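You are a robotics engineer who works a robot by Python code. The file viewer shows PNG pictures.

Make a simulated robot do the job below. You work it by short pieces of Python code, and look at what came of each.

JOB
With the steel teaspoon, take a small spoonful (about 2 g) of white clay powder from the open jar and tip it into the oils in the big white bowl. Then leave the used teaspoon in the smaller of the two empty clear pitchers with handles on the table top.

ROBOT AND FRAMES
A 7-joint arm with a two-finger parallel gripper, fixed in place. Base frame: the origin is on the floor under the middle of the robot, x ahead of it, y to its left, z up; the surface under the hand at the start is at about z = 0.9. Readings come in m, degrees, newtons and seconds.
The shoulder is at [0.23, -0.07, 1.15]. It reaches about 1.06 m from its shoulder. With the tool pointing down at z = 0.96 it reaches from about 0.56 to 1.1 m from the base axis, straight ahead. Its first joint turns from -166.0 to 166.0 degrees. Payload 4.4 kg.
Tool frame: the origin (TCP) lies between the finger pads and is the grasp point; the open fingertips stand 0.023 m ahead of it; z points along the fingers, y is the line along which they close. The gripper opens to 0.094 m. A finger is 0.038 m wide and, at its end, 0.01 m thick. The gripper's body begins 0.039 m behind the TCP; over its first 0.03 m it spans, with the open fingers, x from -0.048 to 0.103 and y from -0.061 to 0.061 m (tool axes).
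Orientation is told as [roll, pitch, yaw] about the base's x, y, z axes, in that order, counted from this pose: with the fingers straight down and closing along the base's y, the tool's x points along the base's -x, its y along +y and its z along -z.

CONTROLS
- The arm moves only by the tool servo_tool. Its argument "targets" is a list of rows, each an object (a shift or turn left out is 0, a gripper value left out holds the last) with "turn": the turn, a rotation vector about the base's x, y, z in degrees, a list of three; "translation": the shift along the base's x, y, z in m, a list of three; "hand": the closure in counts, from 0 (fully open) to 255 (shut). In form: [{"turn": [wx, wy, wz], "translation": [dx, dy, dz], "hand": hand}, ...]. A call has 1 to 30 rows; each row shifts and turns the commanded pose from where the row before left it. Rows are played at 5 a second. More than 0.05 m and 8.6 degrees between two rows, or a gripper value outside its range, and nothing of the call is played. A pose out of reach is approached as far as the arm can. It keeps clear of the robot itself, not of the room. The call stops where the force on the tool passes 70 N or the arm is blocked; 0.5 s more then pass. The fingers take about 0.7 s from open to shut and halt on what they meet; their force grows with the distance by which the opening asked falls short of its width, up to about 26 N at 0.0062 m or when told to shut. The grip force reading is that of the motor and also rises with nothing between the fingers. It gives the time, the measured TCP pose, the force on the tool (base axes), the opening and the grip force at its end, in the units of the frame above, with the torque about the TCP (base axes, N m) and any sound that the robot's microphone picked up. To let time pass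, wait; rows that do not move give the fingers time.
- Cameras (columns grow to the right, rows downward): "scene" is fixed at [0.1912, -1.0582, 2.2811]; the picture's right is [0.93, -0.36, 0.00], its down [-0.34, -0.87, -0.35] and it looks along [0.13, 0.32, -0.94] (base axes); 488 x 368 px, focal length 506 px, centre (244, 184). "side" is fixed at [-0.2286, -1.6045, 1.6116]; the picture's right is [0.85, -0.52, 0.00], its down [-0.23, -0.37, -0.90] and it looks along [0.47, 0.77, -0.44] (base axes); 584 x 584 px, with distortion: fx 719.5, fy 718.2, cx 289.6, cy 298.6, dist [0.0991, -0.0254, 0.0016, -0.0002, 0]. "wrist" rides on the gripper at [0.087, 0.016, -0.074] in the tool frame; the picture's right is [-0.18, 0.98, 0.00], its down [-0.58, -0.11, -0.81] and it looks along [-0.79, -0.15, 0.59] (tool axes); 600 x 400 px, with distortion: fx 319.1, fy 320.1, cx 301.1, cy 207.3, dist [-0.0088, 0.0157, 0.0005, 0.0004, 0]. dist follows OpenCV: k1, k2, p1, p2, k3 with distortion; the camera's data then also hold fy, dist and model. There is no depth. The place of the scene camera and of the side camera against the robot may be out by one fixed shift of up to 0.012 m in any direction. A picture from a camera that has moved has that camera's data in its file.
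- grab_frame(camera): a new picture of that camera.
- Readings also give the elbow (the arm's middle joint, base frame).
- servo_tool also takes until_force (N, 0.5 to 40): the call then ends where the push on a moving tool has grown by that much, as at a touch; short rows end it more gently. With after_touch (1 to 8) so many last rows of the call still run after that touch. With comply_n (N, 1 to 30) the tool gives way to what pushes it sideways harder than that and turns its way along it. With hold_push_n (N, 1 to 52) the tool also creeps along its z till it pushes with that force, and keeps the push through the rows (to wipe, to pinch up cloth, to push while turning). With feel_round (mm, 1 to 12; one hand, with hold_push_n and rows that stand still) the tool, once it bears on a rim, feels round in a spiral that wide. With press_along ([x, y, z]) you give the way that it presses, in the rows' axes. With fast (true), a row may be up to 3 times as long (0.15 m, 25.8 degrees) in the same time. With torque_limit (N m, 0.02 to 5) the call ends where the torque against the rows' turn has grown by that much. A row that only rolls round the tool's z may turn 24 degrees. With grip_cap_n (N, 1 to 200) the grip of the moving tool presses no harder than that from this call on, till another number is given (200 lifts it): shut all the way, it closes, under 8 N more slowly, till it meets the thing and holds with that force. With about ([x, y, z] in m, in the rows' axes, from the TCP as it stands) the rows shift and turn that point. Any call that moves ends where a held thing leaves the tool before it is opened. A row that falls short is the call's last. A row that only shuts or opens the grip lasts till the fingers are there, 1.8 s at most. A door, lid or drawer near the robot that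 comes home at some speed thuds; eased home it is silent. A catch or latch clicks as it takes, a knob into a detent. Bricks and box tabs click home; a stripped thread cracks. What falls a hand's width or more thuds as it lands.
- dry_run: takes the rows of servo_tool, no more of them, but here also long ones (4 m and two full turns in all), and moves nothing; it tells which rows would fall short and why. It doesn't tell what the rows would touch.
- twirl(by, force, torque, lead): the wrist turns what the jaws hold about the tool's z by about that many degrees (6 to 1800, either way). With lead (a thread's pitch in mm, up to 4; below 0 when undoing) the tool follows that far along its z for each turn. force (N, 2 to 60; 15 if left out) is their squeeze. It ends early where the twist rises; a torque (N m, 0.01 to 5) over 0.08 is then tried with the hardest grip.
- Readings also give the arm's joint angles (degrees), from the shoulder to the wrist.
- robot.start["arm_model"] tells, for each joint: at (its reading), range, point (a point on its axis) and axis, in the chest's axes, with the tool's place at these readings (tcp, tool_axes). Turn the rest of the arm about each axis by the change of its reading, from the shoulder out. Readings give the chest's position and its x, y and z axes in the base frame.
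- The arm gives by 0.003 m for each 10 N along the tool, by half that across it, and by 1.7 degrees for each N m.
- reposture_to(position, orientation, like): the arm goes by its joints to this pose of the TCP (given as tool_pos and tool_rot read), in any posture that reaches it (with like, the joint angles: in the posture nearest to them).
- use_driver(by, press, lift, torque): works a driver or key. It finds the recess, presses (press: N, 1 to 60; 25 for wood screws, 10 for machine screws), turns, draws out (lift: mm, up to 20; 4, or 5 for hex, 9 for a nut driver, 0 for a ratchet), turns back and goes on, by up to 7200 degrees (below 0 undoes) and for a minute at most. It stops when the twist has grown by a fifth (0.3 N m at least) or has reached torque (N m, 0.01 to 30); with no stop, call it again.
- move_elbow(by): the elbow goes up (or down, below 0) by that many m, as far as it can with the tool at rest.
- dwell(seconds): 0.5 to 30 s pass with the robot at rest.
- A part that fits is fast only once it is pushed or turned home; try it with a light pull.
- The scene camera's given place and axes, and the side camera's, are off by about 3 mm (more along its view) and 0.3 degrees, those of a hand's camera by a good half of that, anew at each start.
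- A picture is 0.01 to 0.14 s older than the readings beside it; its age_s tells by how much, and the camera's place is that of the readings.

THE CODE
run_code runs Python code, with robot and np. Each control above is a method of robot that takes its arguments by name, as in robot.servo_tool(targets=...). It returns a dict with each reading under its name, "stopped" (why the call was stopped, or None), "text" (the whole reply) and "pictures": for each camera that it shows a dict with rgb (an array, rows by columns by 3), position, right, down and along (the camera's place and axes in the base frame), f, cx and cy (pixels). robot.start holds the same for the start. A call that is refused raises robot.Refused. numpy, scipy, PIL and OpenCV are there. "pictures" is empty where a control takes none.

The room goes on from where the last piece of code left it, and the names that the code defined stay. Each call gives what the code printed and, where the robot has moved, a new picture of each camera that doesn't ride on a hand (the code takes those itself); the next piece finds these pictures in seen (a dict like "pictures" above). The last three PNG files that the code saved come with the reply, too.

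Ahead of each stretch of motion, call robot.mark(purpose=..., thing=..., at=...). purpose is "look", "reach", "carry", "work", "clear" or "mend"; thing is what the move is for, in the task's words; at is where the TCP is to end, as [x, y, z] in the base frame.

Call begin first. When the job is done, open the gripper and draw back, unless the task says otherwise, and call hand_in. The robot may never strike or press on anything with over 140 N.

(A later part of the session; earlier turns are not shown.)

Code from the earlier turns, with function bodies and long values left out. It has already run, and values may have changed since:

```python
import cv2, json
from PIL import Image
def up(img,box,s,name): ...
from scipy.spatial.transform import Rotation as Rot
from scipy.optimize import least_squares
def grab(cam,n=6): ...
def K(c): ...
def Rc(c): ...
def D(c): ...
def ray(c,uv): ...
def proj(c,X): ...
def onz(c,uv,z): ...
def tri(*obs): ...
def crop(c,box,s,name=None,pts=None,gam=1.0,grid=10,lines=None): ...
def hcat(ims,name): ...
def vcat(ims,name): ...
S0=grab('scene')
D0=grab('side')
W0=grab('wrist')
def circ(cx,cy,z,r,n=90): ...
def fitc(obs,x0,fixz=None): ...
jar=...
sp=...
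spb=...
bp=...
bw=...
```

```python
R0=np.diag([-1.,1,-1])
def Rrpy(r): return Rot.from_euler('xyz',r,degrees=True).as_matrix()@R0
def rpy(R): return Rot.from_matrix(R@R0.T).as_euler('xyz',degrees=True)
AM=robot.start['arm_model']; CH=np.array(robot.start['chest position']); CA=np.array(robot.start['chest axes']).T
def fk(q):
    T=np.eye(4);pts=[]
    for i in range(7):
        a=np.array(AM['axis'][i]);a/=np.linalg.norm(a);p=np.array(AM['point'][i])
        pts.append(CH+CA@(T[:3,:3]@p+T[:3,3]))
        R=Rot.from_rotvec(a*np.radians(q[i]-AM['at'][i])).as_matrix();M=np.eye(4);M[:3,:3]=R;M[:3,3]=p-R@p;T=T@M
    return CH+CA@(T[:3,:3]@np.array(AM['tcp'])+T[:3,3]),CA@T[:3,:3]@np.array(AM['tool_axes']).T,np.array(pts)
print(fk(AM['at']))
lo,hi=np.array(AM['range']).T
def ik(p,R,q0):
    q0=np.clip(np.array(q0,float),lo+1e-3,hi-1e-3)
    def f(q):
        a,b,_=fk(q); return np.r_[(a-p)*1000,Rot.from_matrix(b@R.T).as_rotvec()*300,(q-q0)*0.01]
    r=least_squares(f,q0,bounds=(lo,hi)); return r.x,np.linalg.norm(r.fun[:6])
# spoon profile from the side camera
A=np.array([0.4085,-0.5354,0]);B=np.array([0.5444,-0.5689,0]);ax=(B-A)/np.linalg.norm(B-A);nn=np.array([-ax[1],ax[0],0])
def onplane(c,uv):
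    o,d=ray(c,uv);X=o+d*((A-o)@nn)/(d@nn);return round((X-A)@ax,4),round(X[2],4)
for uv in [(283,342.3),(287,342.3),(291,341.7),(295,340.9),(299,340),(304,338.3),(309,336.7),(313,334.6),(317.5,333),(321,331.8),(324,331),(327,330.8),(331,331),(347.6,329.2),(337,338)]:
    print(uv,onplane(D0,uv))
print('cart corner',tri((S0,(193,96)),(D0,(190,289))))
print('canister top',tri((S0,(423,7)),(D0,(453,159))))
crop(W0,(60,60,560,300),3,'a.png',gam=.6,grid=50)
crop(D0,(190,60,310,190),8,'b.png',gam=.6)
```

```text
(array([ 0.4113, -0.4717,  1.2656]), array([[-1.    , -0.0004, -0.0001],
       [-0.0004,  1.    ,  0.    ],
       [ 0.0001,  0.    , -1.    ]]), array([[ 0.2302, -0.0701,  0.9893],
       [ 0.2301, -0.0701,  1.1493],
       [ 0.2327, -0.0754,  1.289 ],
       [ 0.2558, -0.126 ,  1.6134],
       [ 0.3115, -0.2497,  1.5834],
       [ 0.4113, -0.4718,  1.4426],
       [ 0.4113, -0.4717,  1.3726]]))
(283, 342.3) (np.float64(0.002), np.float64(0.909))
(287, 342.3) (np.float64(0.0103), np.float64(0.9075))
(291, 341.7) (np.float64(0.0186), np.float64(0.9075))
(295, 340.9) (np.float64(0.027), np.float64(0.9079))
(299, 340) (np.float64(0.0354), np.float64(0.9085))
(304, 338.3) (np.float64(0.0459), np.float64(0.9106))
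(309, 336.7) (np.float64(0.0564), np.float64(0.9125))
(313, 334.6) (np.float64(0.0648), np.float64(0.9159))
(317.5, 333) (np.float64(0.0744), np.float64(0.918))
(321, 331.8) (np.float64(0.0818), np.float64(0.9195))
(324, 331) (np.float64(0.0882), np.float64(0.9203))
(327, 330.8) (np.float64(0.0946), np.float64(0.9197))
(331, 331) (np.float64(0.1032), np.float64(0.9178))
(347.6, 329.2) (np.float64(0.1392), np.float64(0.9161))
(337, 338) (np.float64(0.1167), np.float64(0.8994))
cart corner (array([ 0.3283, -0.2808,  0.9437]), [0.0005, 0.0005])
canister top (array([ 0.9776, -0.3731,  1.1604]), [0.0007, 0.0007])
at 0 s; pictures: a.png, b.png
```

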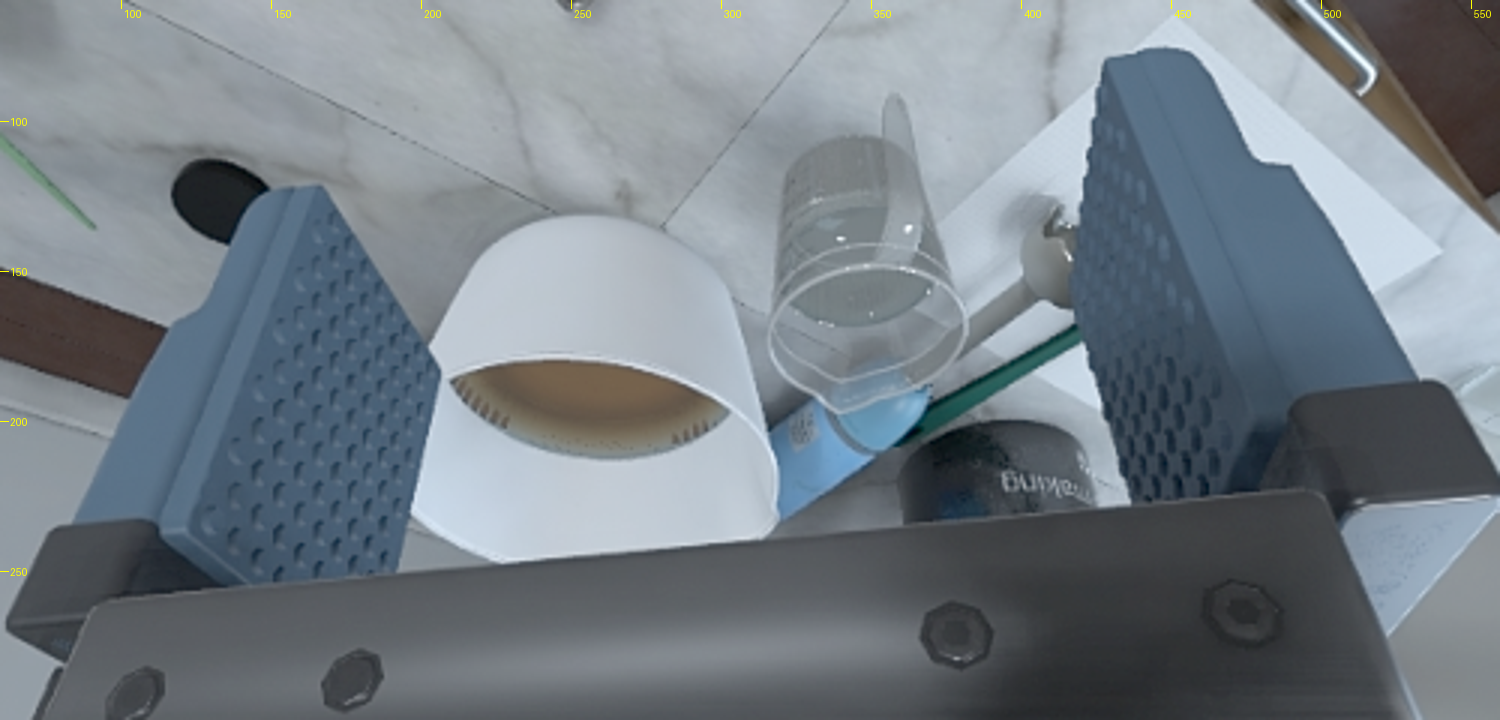

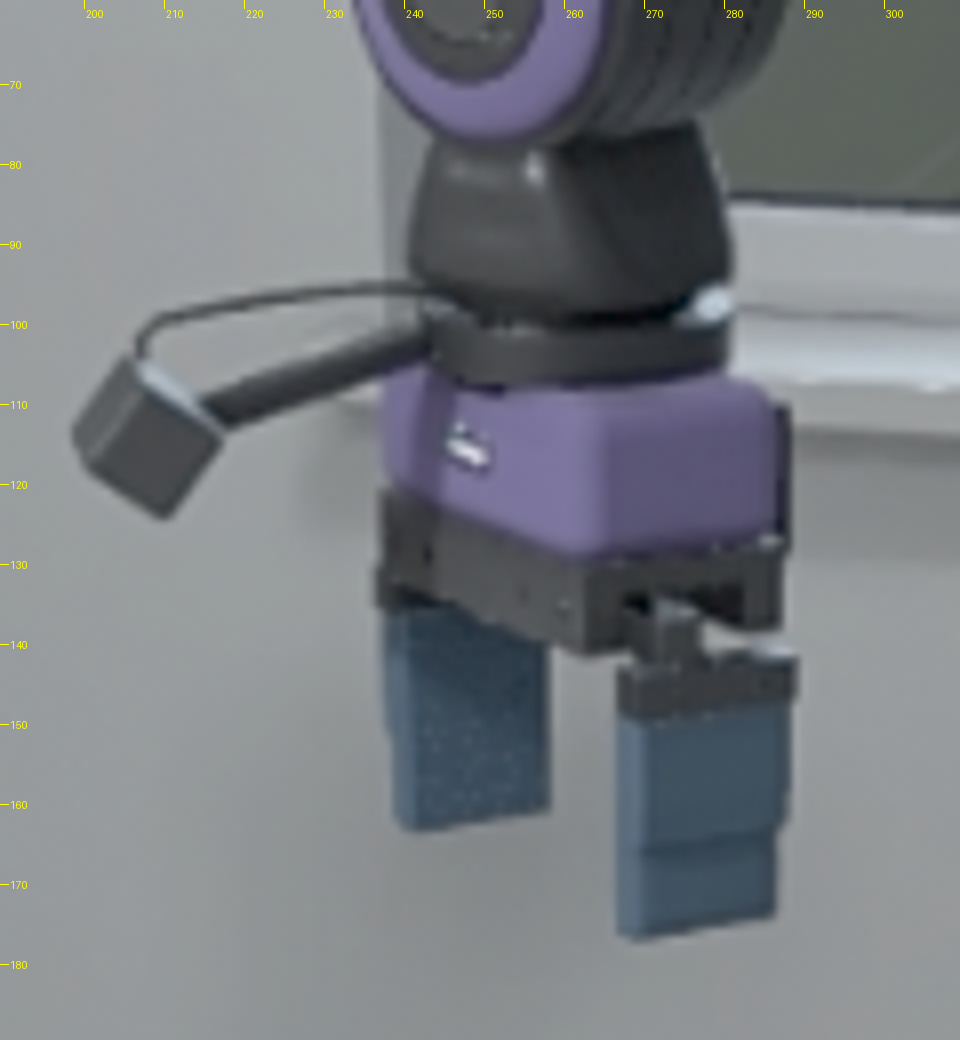

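```python
from scipy.spatial.transform import Slerp
from scipy.interpolate import CubicSpline, PchipInterpolator
ST={'p':np.array(robot.start['tool_pos']),'R':Rrpy(robot.start['tool_rot']),'hand':0,'q':np.array(robot.start['joint angles'])}
LOG=[]
def rows_from(poses,hands=None):
    p,R=ST['p'].copy(),ST['R'].copy();rows=[]
    for i,(pp,RR) in enumerate(poses):
        r={'translation':[float(x) for x in pp-p],'turn':[float(x) for x in np.degrees(Rot.from_matrix(RR@R.T).as_rotvec())]}
        if hands is not None and hands[i] is not None: r['hand']=int(round(hands[i]))
        rows.append(r);p,R=pp,RR
    return rows
def ease(n,a=0.25):
    t=(np.arange(n)+.5)/n; v=np.minimum(1,np.minimum(t,1-t)/a); v=np.sin(v*np.pi/2); return np.cumsum(v)/v.sum()
def spline(way,n,a=0.25,ts=None):
    Ps=np.array([w[0] for w in way]);Rs=Rot.from_matrix([w[1] for w in way])
    if ts is None:
        d=np.linalg.norm(np.diff(Ps,axis=0),axis=1)+0.25*(Rs[1:]*Rs[:-1].inv()).magnitude()
        ts=np.r_[0,np.cumsum(d)];ts/=ts[-1]
    f=PchipInterpolator(ts,Ps) ;g=Slerp(ts,Rs)
    return [(f(t),g(min(t,1)).as_matrix()) for t in ease(n,a)]
def here(): return (ST['p'].copy(),ST['R'].copy())
def show(r):
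    print(r['text'])
def play(poses,hands=None,**kw):
    rows=rows_from(poses,hands)
    r=robot.servo_tool(targets=rows,**kw);LOG.append(r)
    ST['q']=np.array(r['joint angles']);ST['mp']=np.array(r['tool_pos']);ST['mR']=Rrpy(r['tool_rot'])
    if r['stopped'] is None: ST['p'],ST['R']=poses[-1][0].copy(),poses[-1][1].copy()
    else: ST['p'],ST['R']=ST['mp'].copy(),ST['mR'].copy()
    show(r);print('aim',poses[-1][0],rpy(poses[-1][1]))
    return r
def check(poses):
    rows=rows_from(poses)
    print('max step',max(np.linalg.norm(r['translation']) for r in rows),max(np.linalg.norm(r['turn']) for r in rows),len(rows))
    print(robot.dry_run(targets=rows)['text'])
yaw0=np.degrees(np.arctan2(ax[1],ax[0]));print(yaw0)
p1=A+ax*0.012+np.array([0,0,0.985]);R1=Rrpy([0,-10,yaw0])
poses=spline([here(),(p1,R1)],11)
check(poses)
robot.mark(purpose='reach',thing='steel teaspoon',at=[float(x) for x in p1])
r=play(poses,hands=list(np.linspace(10,140,11)))
W1=grab('wrist');Image.fromarray(W1['rgb']).resize((1500,1000),Image.BICUBIC).save('a.png')
```

```text
-13.847607897410553
max step 0.0318137881588255 1.8848523565092485 11
every row is in reach
clock: 3.2
tool_pos: [0.4197, -0.5373, 0.9867]
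tool_rot: [0.0, -9.9, -13.6]
wrist_force: [-0.5, -0.8, 0.1]
moment: [0.01, 0.0, 0.0]
width: 0.0419
grip_force: 0.1
joint angles: [74.2, 32.0, 4.0, 124.3, 19.5, 19.3, -75.5]
elbow: [0.3094, -0.3418, 1.523]
joints allow a turn about the tool's z of: [290.0, -180.0]
chest position: [0.2312, -0.0013, 1.1487]
chest axes: [[1.0, -0.0001, -0.001], [0.0001, 1.0, 0.001], [0.001, -0.001, 1.0]]
aim [ 0.4202 -0.5383  0.985 ] [  0.     -10.     -13.8476]
at 3 s; pictures: scene, side, a.png
```

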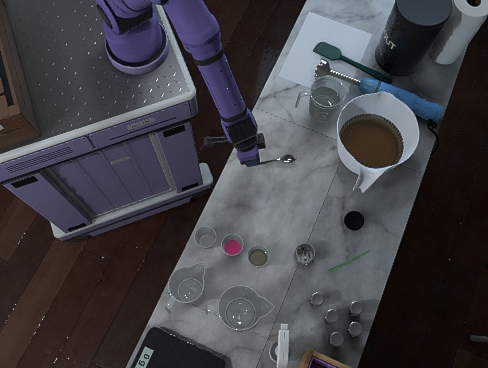

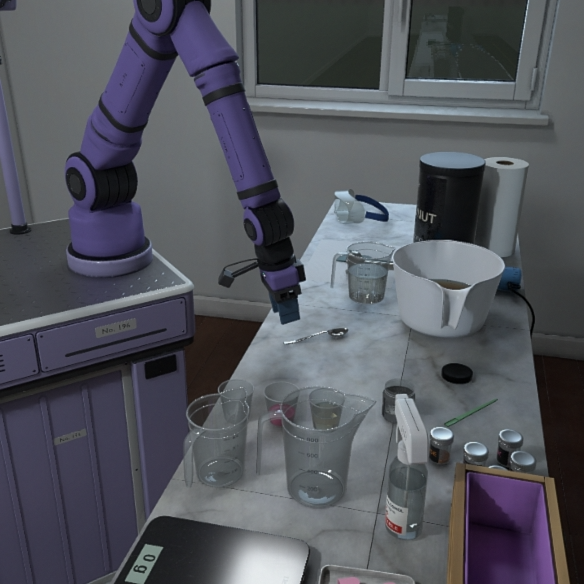

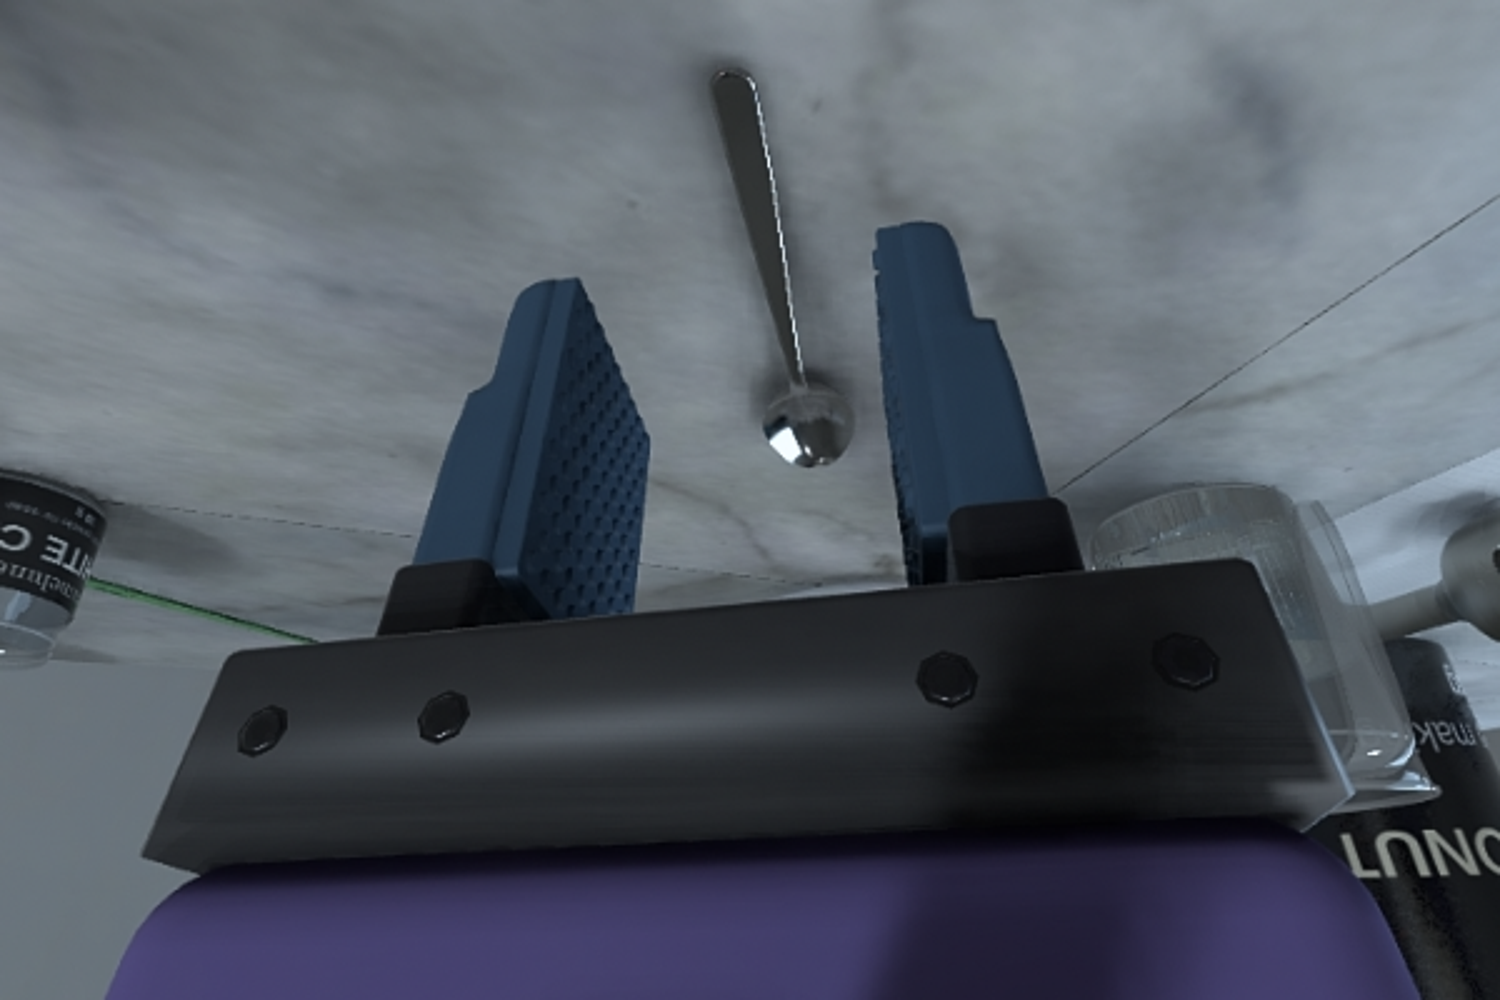

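```python
S1=grab('scene');D1=grab('side')
print({a:b for a,b in W1.items() if a!='rgb'})
hcat([crop(W1,(270,15,330,105),10,gam=.6),crop(W1,(285,105,355,195),10,gam=.7)],'a.png')
def tool2base(X,p=None,R=None):
    p=ST['mp'] if p is None else p;R=ST['mR'] if R is None else R
    return p+np.array(X)@R.T
w=0.0419/2
F=tool2base([[.019,w,.023],[.019,-w,.023],[-.019,-w,.023],[-.019,w,.023]])
print(proj(W1,F))
crop(W1,(190,70,420,200),6,'b.png',pts=proj(W1,F),gam=.6)
crop(D1,(255,270,365,355),10,'c.png',pts=proj(D1,F),gam=.7)
```

```text
{'position': array([ 0.3275, -0.4993,  1.0462]), 'right': array([0.4077, 0.9125, 0.0332]), 'down': array([ 0.3957, -0.2093,  0.8943]), 'along': array([ 0.8229, -0.3515, -0.4464]), 'f': 319.1, 'cx': 301.1, 'cy': 207.3, 'fy': 320.1, 'dist': array([-0.0088,  0.0157,  0.0005,  0.0004,  0.    ]), 'model': 'radial', 'age_s': 0.028}
[[352.6671  90.4295]
 [238.1947 109.2063]
 [266.1486 177.0214]
 [357.5448 165.226 ]]
at 3 s; pictures: a.png, b.png, c.png
```

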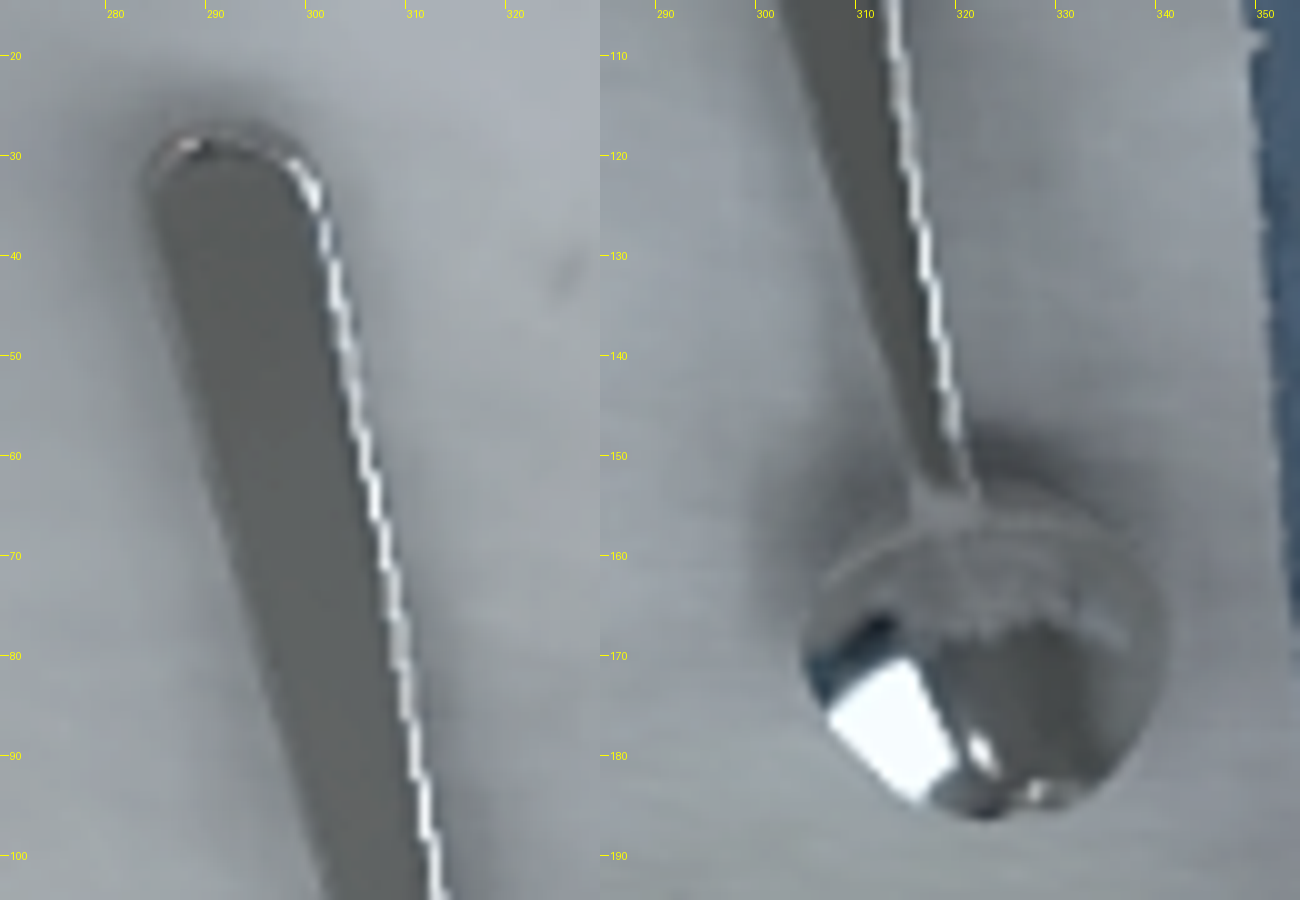

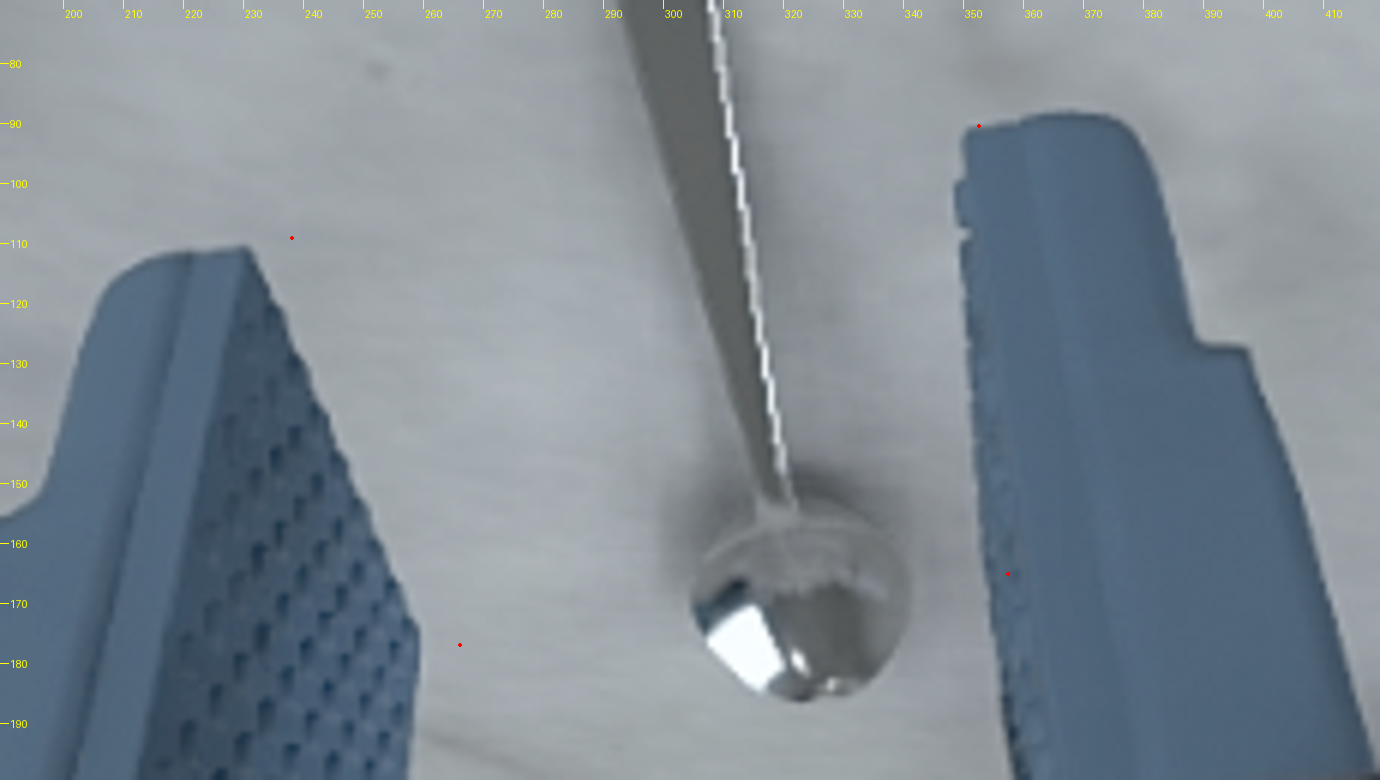

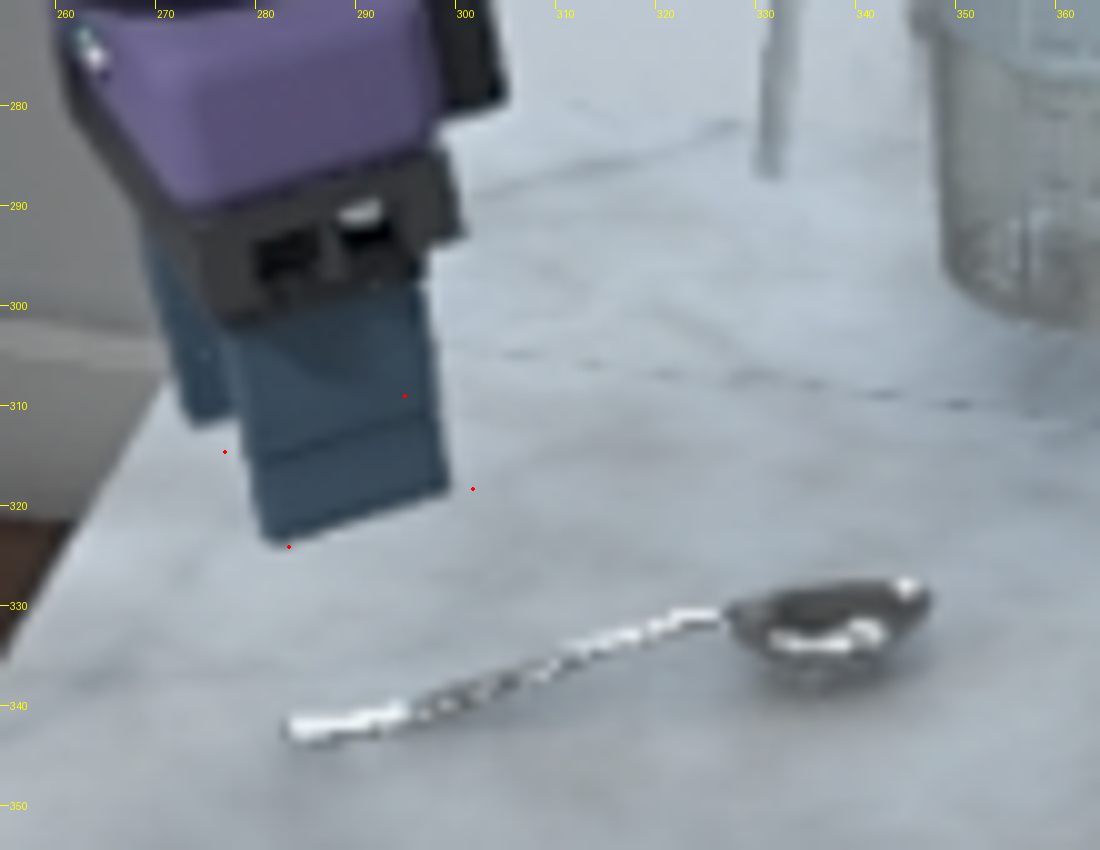

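```python
F0=tool2base([[x,y*0.04715,.023] for x in(.019,-.019) for y in (1,-1)],np.array(robot.start['tool_pos']),Rrpy([0,0,0]))
hcat([crop(D0,(230,135,295,185),11,pts=proj(D0,F0),gam=.6),crop(S0,(220,70,270,120),11,pts=proj(S0,F0),gam=.6)],'a.png')
crop(S1,(225,125,300,180),14,'b.png',pts=proj(S1,F),gam=.6)
# rectify the wrist pictures onto the table plane
def ortho(c,x0,x1,y0,y1,z,res=0.0005):
    xs=np.arange(x0,x1,res);ys=np.arange(y1,y0,-res);X,Y=np.meshgrid(xs,ys)
    U=proj(c,np.c_[X.ravel(),Y.ravel(),np.full(X.size,z)]).reshape(X.shape+(2,)).astype(np.float32)
    return cv2.remap(c['rgb'],U[...,0],U[...,1],cv2.INTER_CUBIC)
hcat([Image.fromarray(cv2.convertScaleAbs(ortho(c,0.38,0.72,-0.75,-0.35,0.902,0.0008),alpha=2,beta=-130)) for c in (W0,W1,S0,D0)],'c.png')
```

```text
at 3 s; pictures: a.png, b.png, c.png
```

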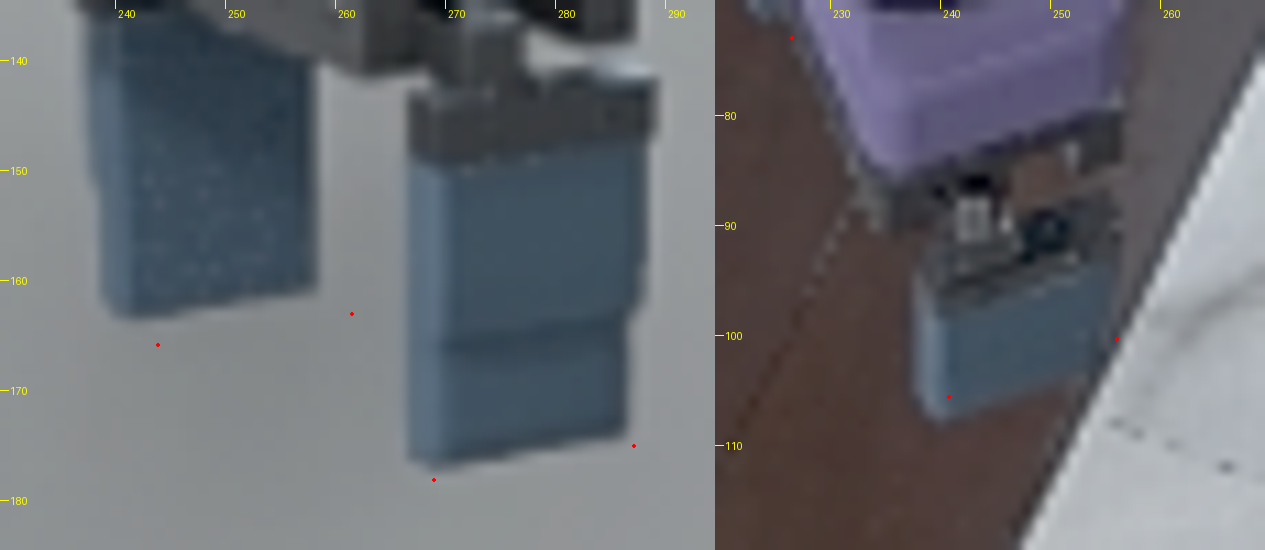

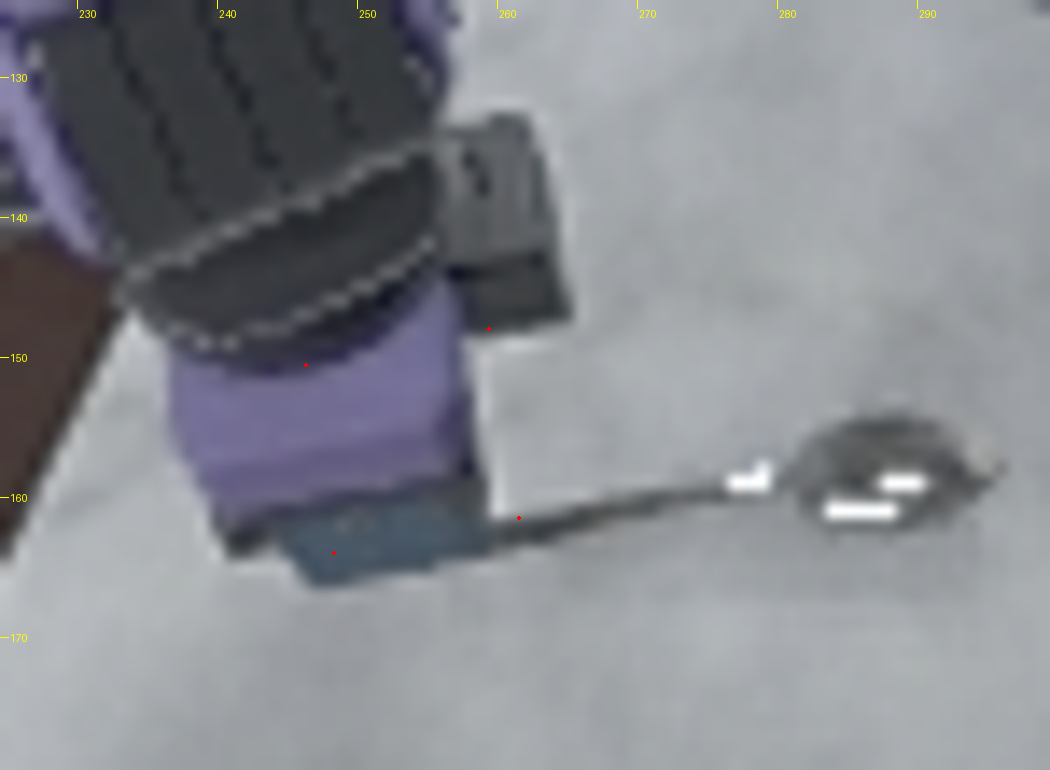

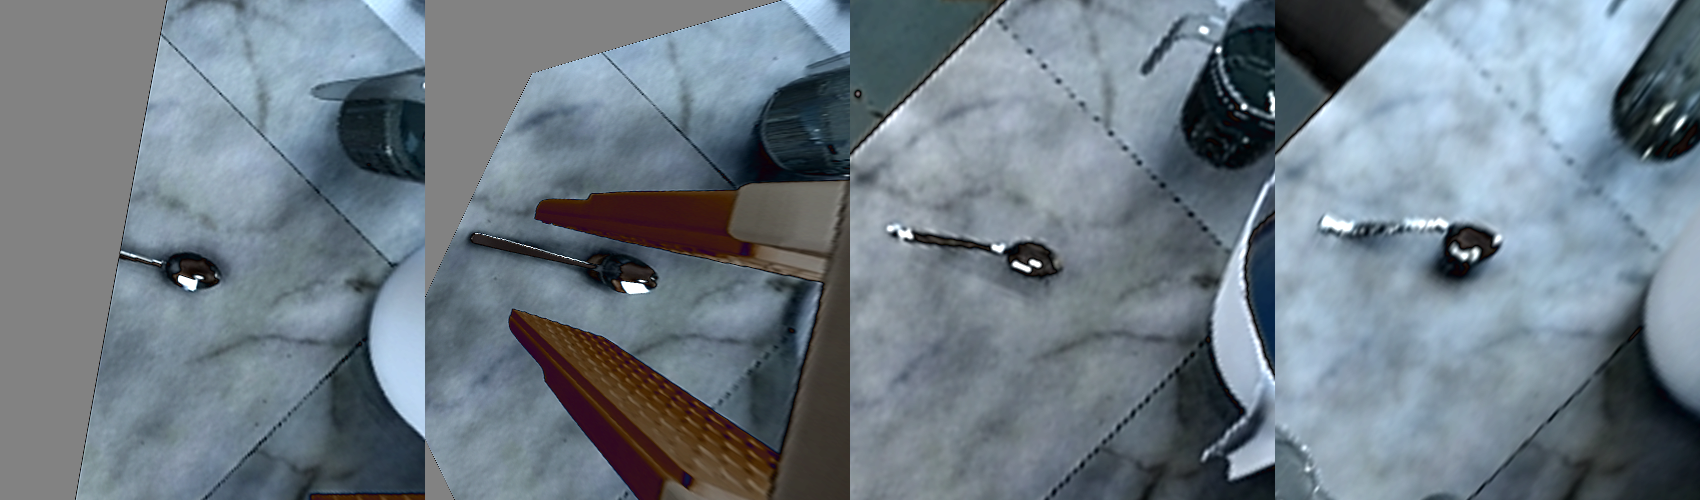

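```python
def linepts(c,P,Q,n=30,hw=5):
    g=cv2.GaussianBlur(c['rgb'].astype(np.float32).mean(2),(0,0),0.7)
    U=proj(c,np.linspace(P,Q,n));out=[]
    d=U[-1]-U[0];d/=np.linalg.norm(d);nr=np.array([-d[1],d[0]]);ts=np.arange(-hw,hw+.01,.25)
    for u in U:
        if not(8<u[0]<g.shape[1]-8 and 8<u[1]<g.shape[0]-8):continue
        pr=0
        for k in np.arange(-3,3.1,1):
            q=(u+k*d+ts[:,None]*nr).astype(np.float32);pr=pr+cv2.remap(g,q[None,:,0],q[None,:,1],cv2.INTER_CUBIC)[0]
        pr/=7;pr=pr-np.polyval(np.polyfit(ts,pr,1),ts);i=pr.argmin()
        if pr[i]<-3 and 2<i<len(ts)-3: out.append(u+ts[i]*nr)
    return np.array(out)
px=lambda u,v:np.array([0.38+u*.0008,-0.35-v*.0008,0.902])
LA=(px(180,55),px(370,243));LB=(px(345,357),px(210,492))
LB2=(onz(S0,(336,170),.902),onz(S0,(310,236),.902))
LINES=[]
for c,k in((W0,'w'),(W1,'w'),(S0,'s'),(D0,'d')):
    a=linepts(c,*LA) if c is not W1 else linepts(c,px(190,65),px(290,165),hw=7)
    b=linepts(c,*LB2) if c is not W1 else np.zeros((0,2))
    print(len(a),len(b));LINES+=[(c,k,0,a),(c,k,1,b)]
def adj(c,k,x):
    c=dict(c);R=Rc(c)
    if k=='w': t=R.T@x[0:3];r=x[3:6]
    elif k=='s': t=x[6:9]+x[9:12];r=x[12:15]
    else: t=x[6:9]+x[15:18];r=x[18:21]
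    R=Rot.from_rotvec(r).as_matrix()@R
    c['position']=np.array(c['position'])+t;c['right'],c['down'],c['along']=R;return c
pS=np.array(robot.start['tool_pos']);RS=Rrpy([0,0,0]);pW1,RW1=ST['mp'].copy(),ST['mR'].copy()
# finger corners: (cam,kind,pose,half width,sx,sy,extra thickness,uv)
FING=[(W0,'w',pS,RS,.04715,1,1,0,(428,79.5)),(W0,'w',pS,RS,.04715,1,-1,0,(168,122)),(W0,'w',pS,RS,.04715,-1,-1,0,(206.5,184)),
(W1,'w',pW1,RW1,.02095,1,1,0,(350,91)),(W1,'w',pW1,RW1,.02095,1,-1,0,(230.5,110.7)),(W1,'w',pW1,RW1,.02095,-1,-1,0,(259.5,175)),
(D0,'d',pS,RS,.04715,1,1,0,(241,163.5)),(D0,'d',pS,RS,.04715,-1,1,0,(258.2,161)),(D0,'d',pS,RS,.04715,1,-1,0,(266.3,176)),
(D1,'d',pW1,RW1,.02095,1,1,0,(274,312.5)),(D1,'d',pW1,RW1,.02095,1,-1,0,(280.8,323)),
(S0,'s',pS,RS,.04715,1,-1,.009,(239.8,108)),(S1,'s',pW1,RW1,.02095,1,-1,.009,(246.7,166.5)),(S1,'s',pW1,RW1,.02095,-1,-1,.009,(259.7,164))]
PTS={'tip':[(S0,'s',(296,157.8)),(D0,'d',(347.6,329.2)),(W0,'w',(251,63.5)),(W1,'w',(324.3,186.3))],
'neck':[(S0,'s',(280.7,158.6)),(D0,'d',(327,330.8)),(W0,'w',(248.7,31.5)),(W1,'w',(319.3,156))],
'end':[(S0,'s',(248,164.2)),(D0,'d',(282.7,342.4)),(W1,'w',(291.5,28))],
'gtip':[(S0,'s',(370,250.2)),(D0,'d',(497.5,399.3)),(W0,'w',(91.5,135.5))]}
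def BA():
    names=list(PTS);X0=[tri(*[(c,uv) for c,k,uv in PTS[n]])[0] for n in names]
    x0=np.r_[np.zeros(21),0.902,0,0,0,-0.78,-0.0,0.8,0.0,np.ravel(X0)]
    x0[25]=np.arctan2(*(LA[1]-LA[0])[1::-1]);x0[27]=np.arctan2(*(LB[1]-LB[0])[1::-1])
    sig=np.r_[[.0017]*3,[.003]*3,[.007]*3,[.003]*3,[.005]*3,[.003]*3,[.005]*3]
    def f(x):
        o=list(x[:21]/sig)+list(x[22:25]/.001)
        for c,k,p,R,w,sx,sy,e,uv in FING:
            X=p+R@np.array([sx*(.019+x[22]),sy*(w+e+x[23]),.023+x[24]]);o+=list((proj(adj(c,k,x),X)[0]-uv)/0.8)
        for i,n in enumerate(names):
            for c,k,uv in PTS[n]: o+=list((proj(adj(c,k,x),x[29+3*i:32+3*i])[0]-uv)/0.7)
        for c,k,j,U in LINES:
            cc=adj(c,k,x);a=x[25+2*j];nr=np.array([-np.sin(a),np.cos(a),0]);P0=(LA,LB)[j][0]
            for uv in U:
                X=onz(cc,uv,x[21]);o.append(((X-P0)@nr-x[26+2*j])/(np.linalg.norm(X-cc['position'])/c['f']*1.2))
        return np.array(o)
    r=least_squares(f,x0,x_scale=0.003,loss='soft_l1');x=r.x
    print('cost',r.cost,len(r.fun));print('wrist',x[:6],'common',x[6:9],'scene',x[9:15],'side',x[15:21]);print('table',x[21],'finger',x[22:25])
    C=np.sqrt(np.diag(np.linalg.inv(r.jac.T@r.jac)));print('sd table',C[21])
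    for i,n in enumerate(names):print(n,x[29+3*i:32+3*i],C[29+3*i:32+3*i])
    print(np.round(r.fun[24:24+2*len(FING)+2*sum(len(v) for v in PTS.values())],1))
    return x,{n:x[29+3*i:32+3*i] for i,n in enumerate(names)}
XC,PP=BA()
```

```text
30 30
30 0
30 30
25 25
cost 15.24357010371272 280
wrist [ 0.0022  0.0001 -0.0003  0.0003  0.0044  0.0009] common [ 0.0033 -0.0024 -0.0045] scene [ 0.0009  0.0002 -0.0012 -0.0005 -0.001  -0.0003] side [-0.0003 -0.0006  0.0004 -0.0003 -0.0015  0.0028]
table 0.9008978593822291 finger [-0.0005  0.0013  0.0001]
sd table 0.0010711988443881883
tip [ 0.5505 -0.5711  0.9112] [0.0013 0.0009 0.0013]
neck [ 0.5075 -0.559   0.9119] [0.0012 0.0008 0.0014]
end [ 0.4163 -0.5372  0.9039] [0.001  0.0006 0.0017]
gtip [ 0.634  -0.8969  0.901 ] [0.0019 0.0017 0.0019]
[-1.8  0.3 -1.9 -0.5 -0.1 -1.4  1.7 -0.   0.9  0.   0.6  1.6 -0.1 -0.1
 -0.2 -0.2  0.3  0.1 -0.1 -0.  -0.3 -0.7  0.3  0.1  0.2  0.2  0.1  0.2
 -0.2 -0.2  0.3  0.2 -1.2 -0.1  0.6  0.   0.1  0.4 -0.   1.4 -0.  -0.6
  0.3  0.6  1.4 -0.3 -0.1 -0.3 -0.1 -0.1 -0.1 -0.2 -0.2  0.4 -0.1  0.5]
at 3 s; pictures: none, as the robot has not moved
```

```python
A=PP['end']*[1,1,0];B=PP['tip']*[1,1,0];ax=(B-A)/np.linalg.norm(B-A);nn=np.array([-ax[1],ax[0],0]);yaw0=np.degrees(np.arctan2(ax[1],ax[0]));print(yaw0,np.linalg.norm(B-A))
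d0=adj(D0,'d',XC);w1=adj(W1,'w',XC);w0=adj(W0,'w',XC);s0=adj(S0,'s',XC)
prof=np.array([onplane(d0,uv) for uv in [(283,342.3),(287,342.3),(291,341.7),(295,340.9),(299,340),(304,338.3),(309,336.7),(313,334.6),(317.5,333),(321,331.8),(324,331),(327,330.8),(347.6,329.2)]]);print(prof)
g=W1['rgb'].astype(np.float32).mean(2)
for s in np.arange(0.004,0.09,0.006):
    z=np.interp(s,prof[:,0],prof[:,1]);ts=np.arange(-.009,.009,.0001)
    U=proj(w1,A+ax*s+ts[:,None]*nn+[0,0,z]).astype(np.float32);pr=cv2.remap(g,U[None,:,0],U[None,:,1],cv2.INTER_CUBIC)[0]
    gr=np.gradient(pr);l=ts[np.argmin(gr[:85])];rr=ts[90+np.argmax(pr[90:])]
    print(round(s,3),round(z,4),'edges mm',round(l*1000,1),round(rr*1000,1),'w',round((rr-l)*1000,1))
for uv in [(304.5,169.5),(341.5,168)]:
    X=onz(w1,uv,0.911);print((X-A)@ax,(X-A)@nn)
for uv in [(239.2,47),(260.2,47)]:
    X=onz(w0,uv,0.911);print((X-A)@ax,(X-A)@nn)
jar=fitc([(s0,[(304.8,243.3),(314,252),(295.6,252),(311.5,246),(298,246),(298,259),(311.5,258.5)]),(d0,[(398.5,378),(384.7,387),(414.3,387.5),(390,395),(389,380.5),(410,381)]),(w0,[(31.7,57),(20,66.3),(10,65),(0,60),(28,47),(22,39),(28,64.5)])],[0.5,-0.82,0.96,0.025]);print(jar)
J=jar[0]
hcat([crop(W1,(0,175,70,280),9,gam=.6,lines=[proj(w1,circ(*J))]),crop(W0,(0,0,70,80),10,gam=.7,lines=[proj(w0,circ(*J))])],'a.png')
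```

```text
-14.180514547252528 0.1384186365565528
[[0.0007 0.9035]
 [0.0091 0.9021]
 [0.0174 0.9021]
 [0.0258 0.9026]
 [0.0342 0.9033]
 [0.0447 0.9055]
 [0.0552 0.9074]
 [0.0636 0.9109]
 [0.0731 0.913 ]
 [0.0805 0.9146]
 [0.0869 0.9154]
 [0.0934 0.9149]
 [0.1379 0.9115]]
0.004 0.903 edges mm -4.4 3.7 w 8.1
0.01 0.9021 edges mm -4.3 3.9 w 8.2
0.016 0.9021 edges mm -5.0 3.9 w 8.9
0.022 0.9024 edges mm -4.8 4.0 w 8.8
0.028 0.9028 edges mm -4.3 4.1 w 8.4
0.034 0.9033 edges mm -4.3 3.8 w 8.1
0.04 0.9045 edges mm -3.8 3.4 w 7.2
0.046 0.9057 edges mm -3.3 3.6 w 6.9
0.052 0.9068 edges mm -2.9 3.3 w 6.2
0.058 0.9086 edges mm -2.4 3.1 w 5.5
0.064 0.911 edges mm -1.8 3.3 w 5.1
0.07 0.9123 edges mm -1.4 3.2 w 4.6
0.076 0.9136 edges mm -0.6 3.0 w 3.6
0.082 0.9148 edges mm -7.5 3.1 w 10.6
0.088 0.9153 edges mm -8.6 0.9 w 9.5
0.10962421281588762 -0.01243219652485928
0.11385563968209912 0.015728504051517392
0.116010876910968 -0.013305141790220229
0.11422599872485027 0.015187246622393239
(array([ 0.4541, -0.8446,  0.9559,  0.0256]), np.float64(0.0021))
at 3 s; pictures: a.png
```

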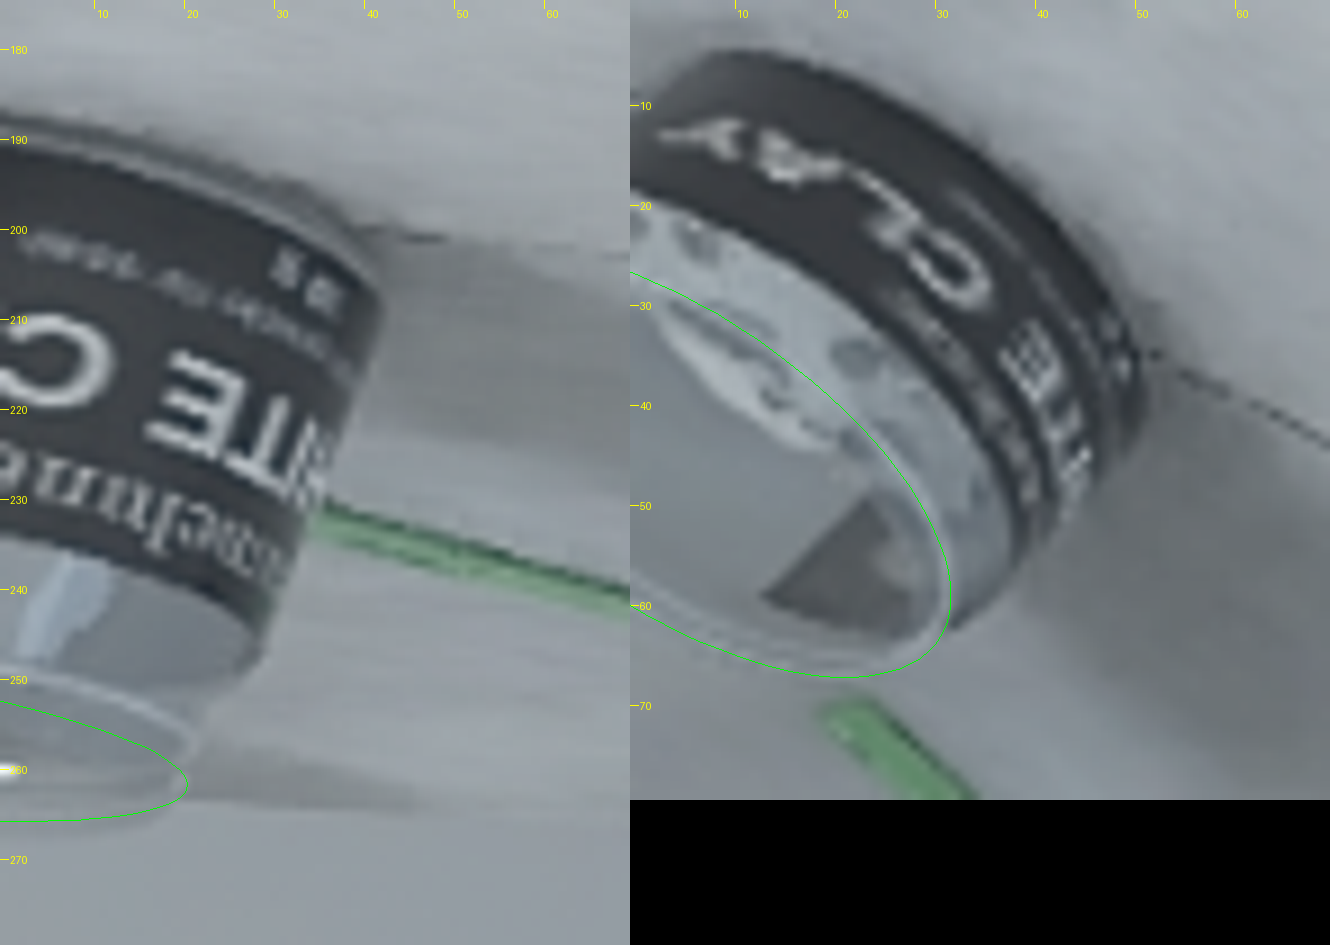

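```python
ZT=0.901
yawg=-13.5;Rg=Rrpy([0,0,yawg])
pg=A+ax*0.028-nn*0.0002+np.array([0,0,ZT+0.023])
robot.mark(purpose='reach',thing='steel teaspoon',at=[float(x) for x in pg])
poses=spline([here(),(pg+[0,0,0.022]-ax*0.002,Rrpy([0,-2,yawg])),(pg+[0,0,0.004],Rg)],7)
r=play(poses,hands=list(np.linspace(148,190,7)))
W2=grab('wrist',3);pW2,RW2=ST['mp'].copy(),ST['mR'].copy();w2=adj(W2,'w',XC)
L=[A+ax*s+[0,0,np.interp(s,prof[:,0],prof[:,1])] for s in np.arange(0,0.14,0.01)]
crop(W2,(220,30,400,250),5,'a.png',gam=.6,pts=proj(w2,L))
```

```text
clock: 5.3
tool_pos: [0.4435, -0.5434, 0.9291]
tool_rot: [0.2, 0.3, -13.6]
wrist_force: [0.9, 0.0, -0.5]
moment: [0.02, 0.03, 0.01]
width: 0.024
grip_force: 0.1
joint angles: [59.7, 40.5, -7.6, 119.0, 13.5, 21.6, -64.5]
elbow: [0.3933, -0.3588, 1.4804]
joints allow a turn about the tool's z of: [280.0, -180.0]
chest position: [0.2314, -0.0014, 1.1487]
chest axes: [[1.0, 0.0001, -0.0011], [-0.0001, 1.0, 0.0011], [0.0011, -0.0011, 1.0]]
aim [ 0.4434 -0.5442  0.928 ] [  0.    0.  -13.5]
at 5 s; pictures: scene, side, a.png
```

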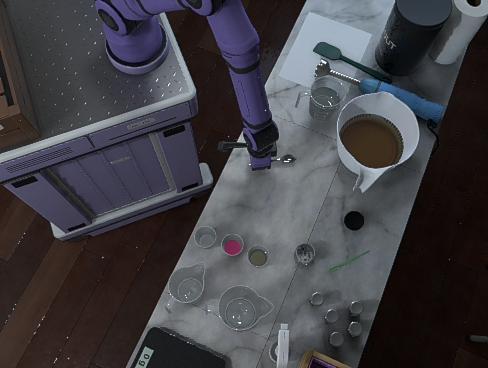

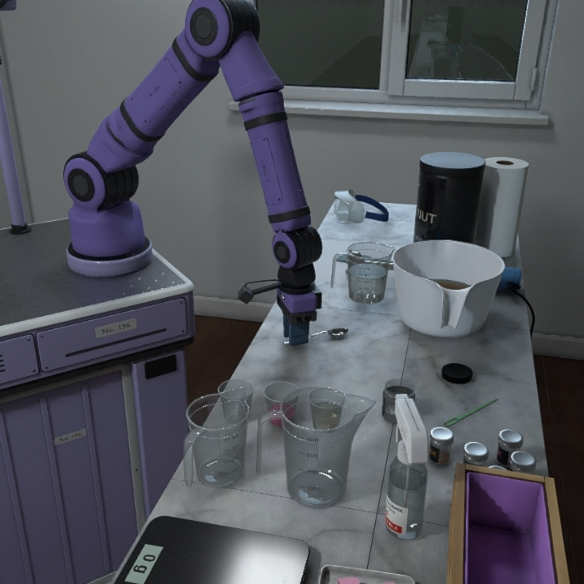

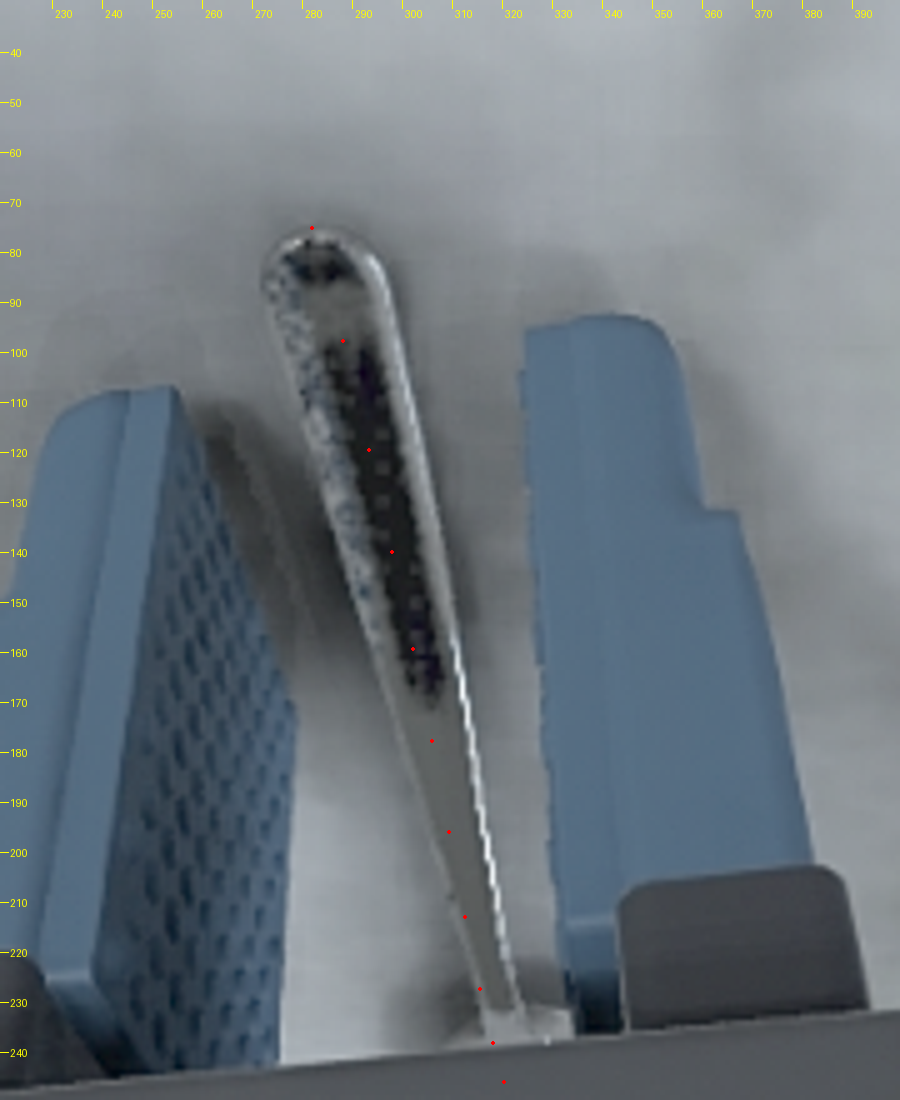

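```python
p=ST['p'].copy()
poses=[(p-[0,0,d],Rg) for d in (0.0015,0.003,0.004,0.005,0.006,0.007,0.008,0.009)]
r=play(poses,until_force=3.0)
```

```text
clock: 7.2
tool_pos: [0.443, -0.5452, 0.9236]
tool_rot: [0.1, 0.3, -13.6]
wrist_force: [0.6, -0.1, 0.6]
moment: [-0.07, -0.05, -0.03]
width: 0.024
grip_force: 0.1
joint angles: [60.0, 41.2, -7.3, 118.9, 13.6, 20.9, -64.6]
elbow: [0.3934, -0.3659, 1.4746]
joints allow a turn about the tool's z of: [280.0, -180.0]
chest position: [0.2313, -0.0014, 1.1487]
chest axes: [[1.0, 0.0, -0.001], [0.0, 1.0, 0.0011], [0.001, -0.0011, 1.0]]
stopped in row 7: the force on the tool changed by as much as was asked; the commanded pose now lies on the row's line, as far along as the tool got
aim [ 0.4434 -0.5442  0.919 ] [  0.    0.  -13.5]
at 7 s; pictures: scene, side
```

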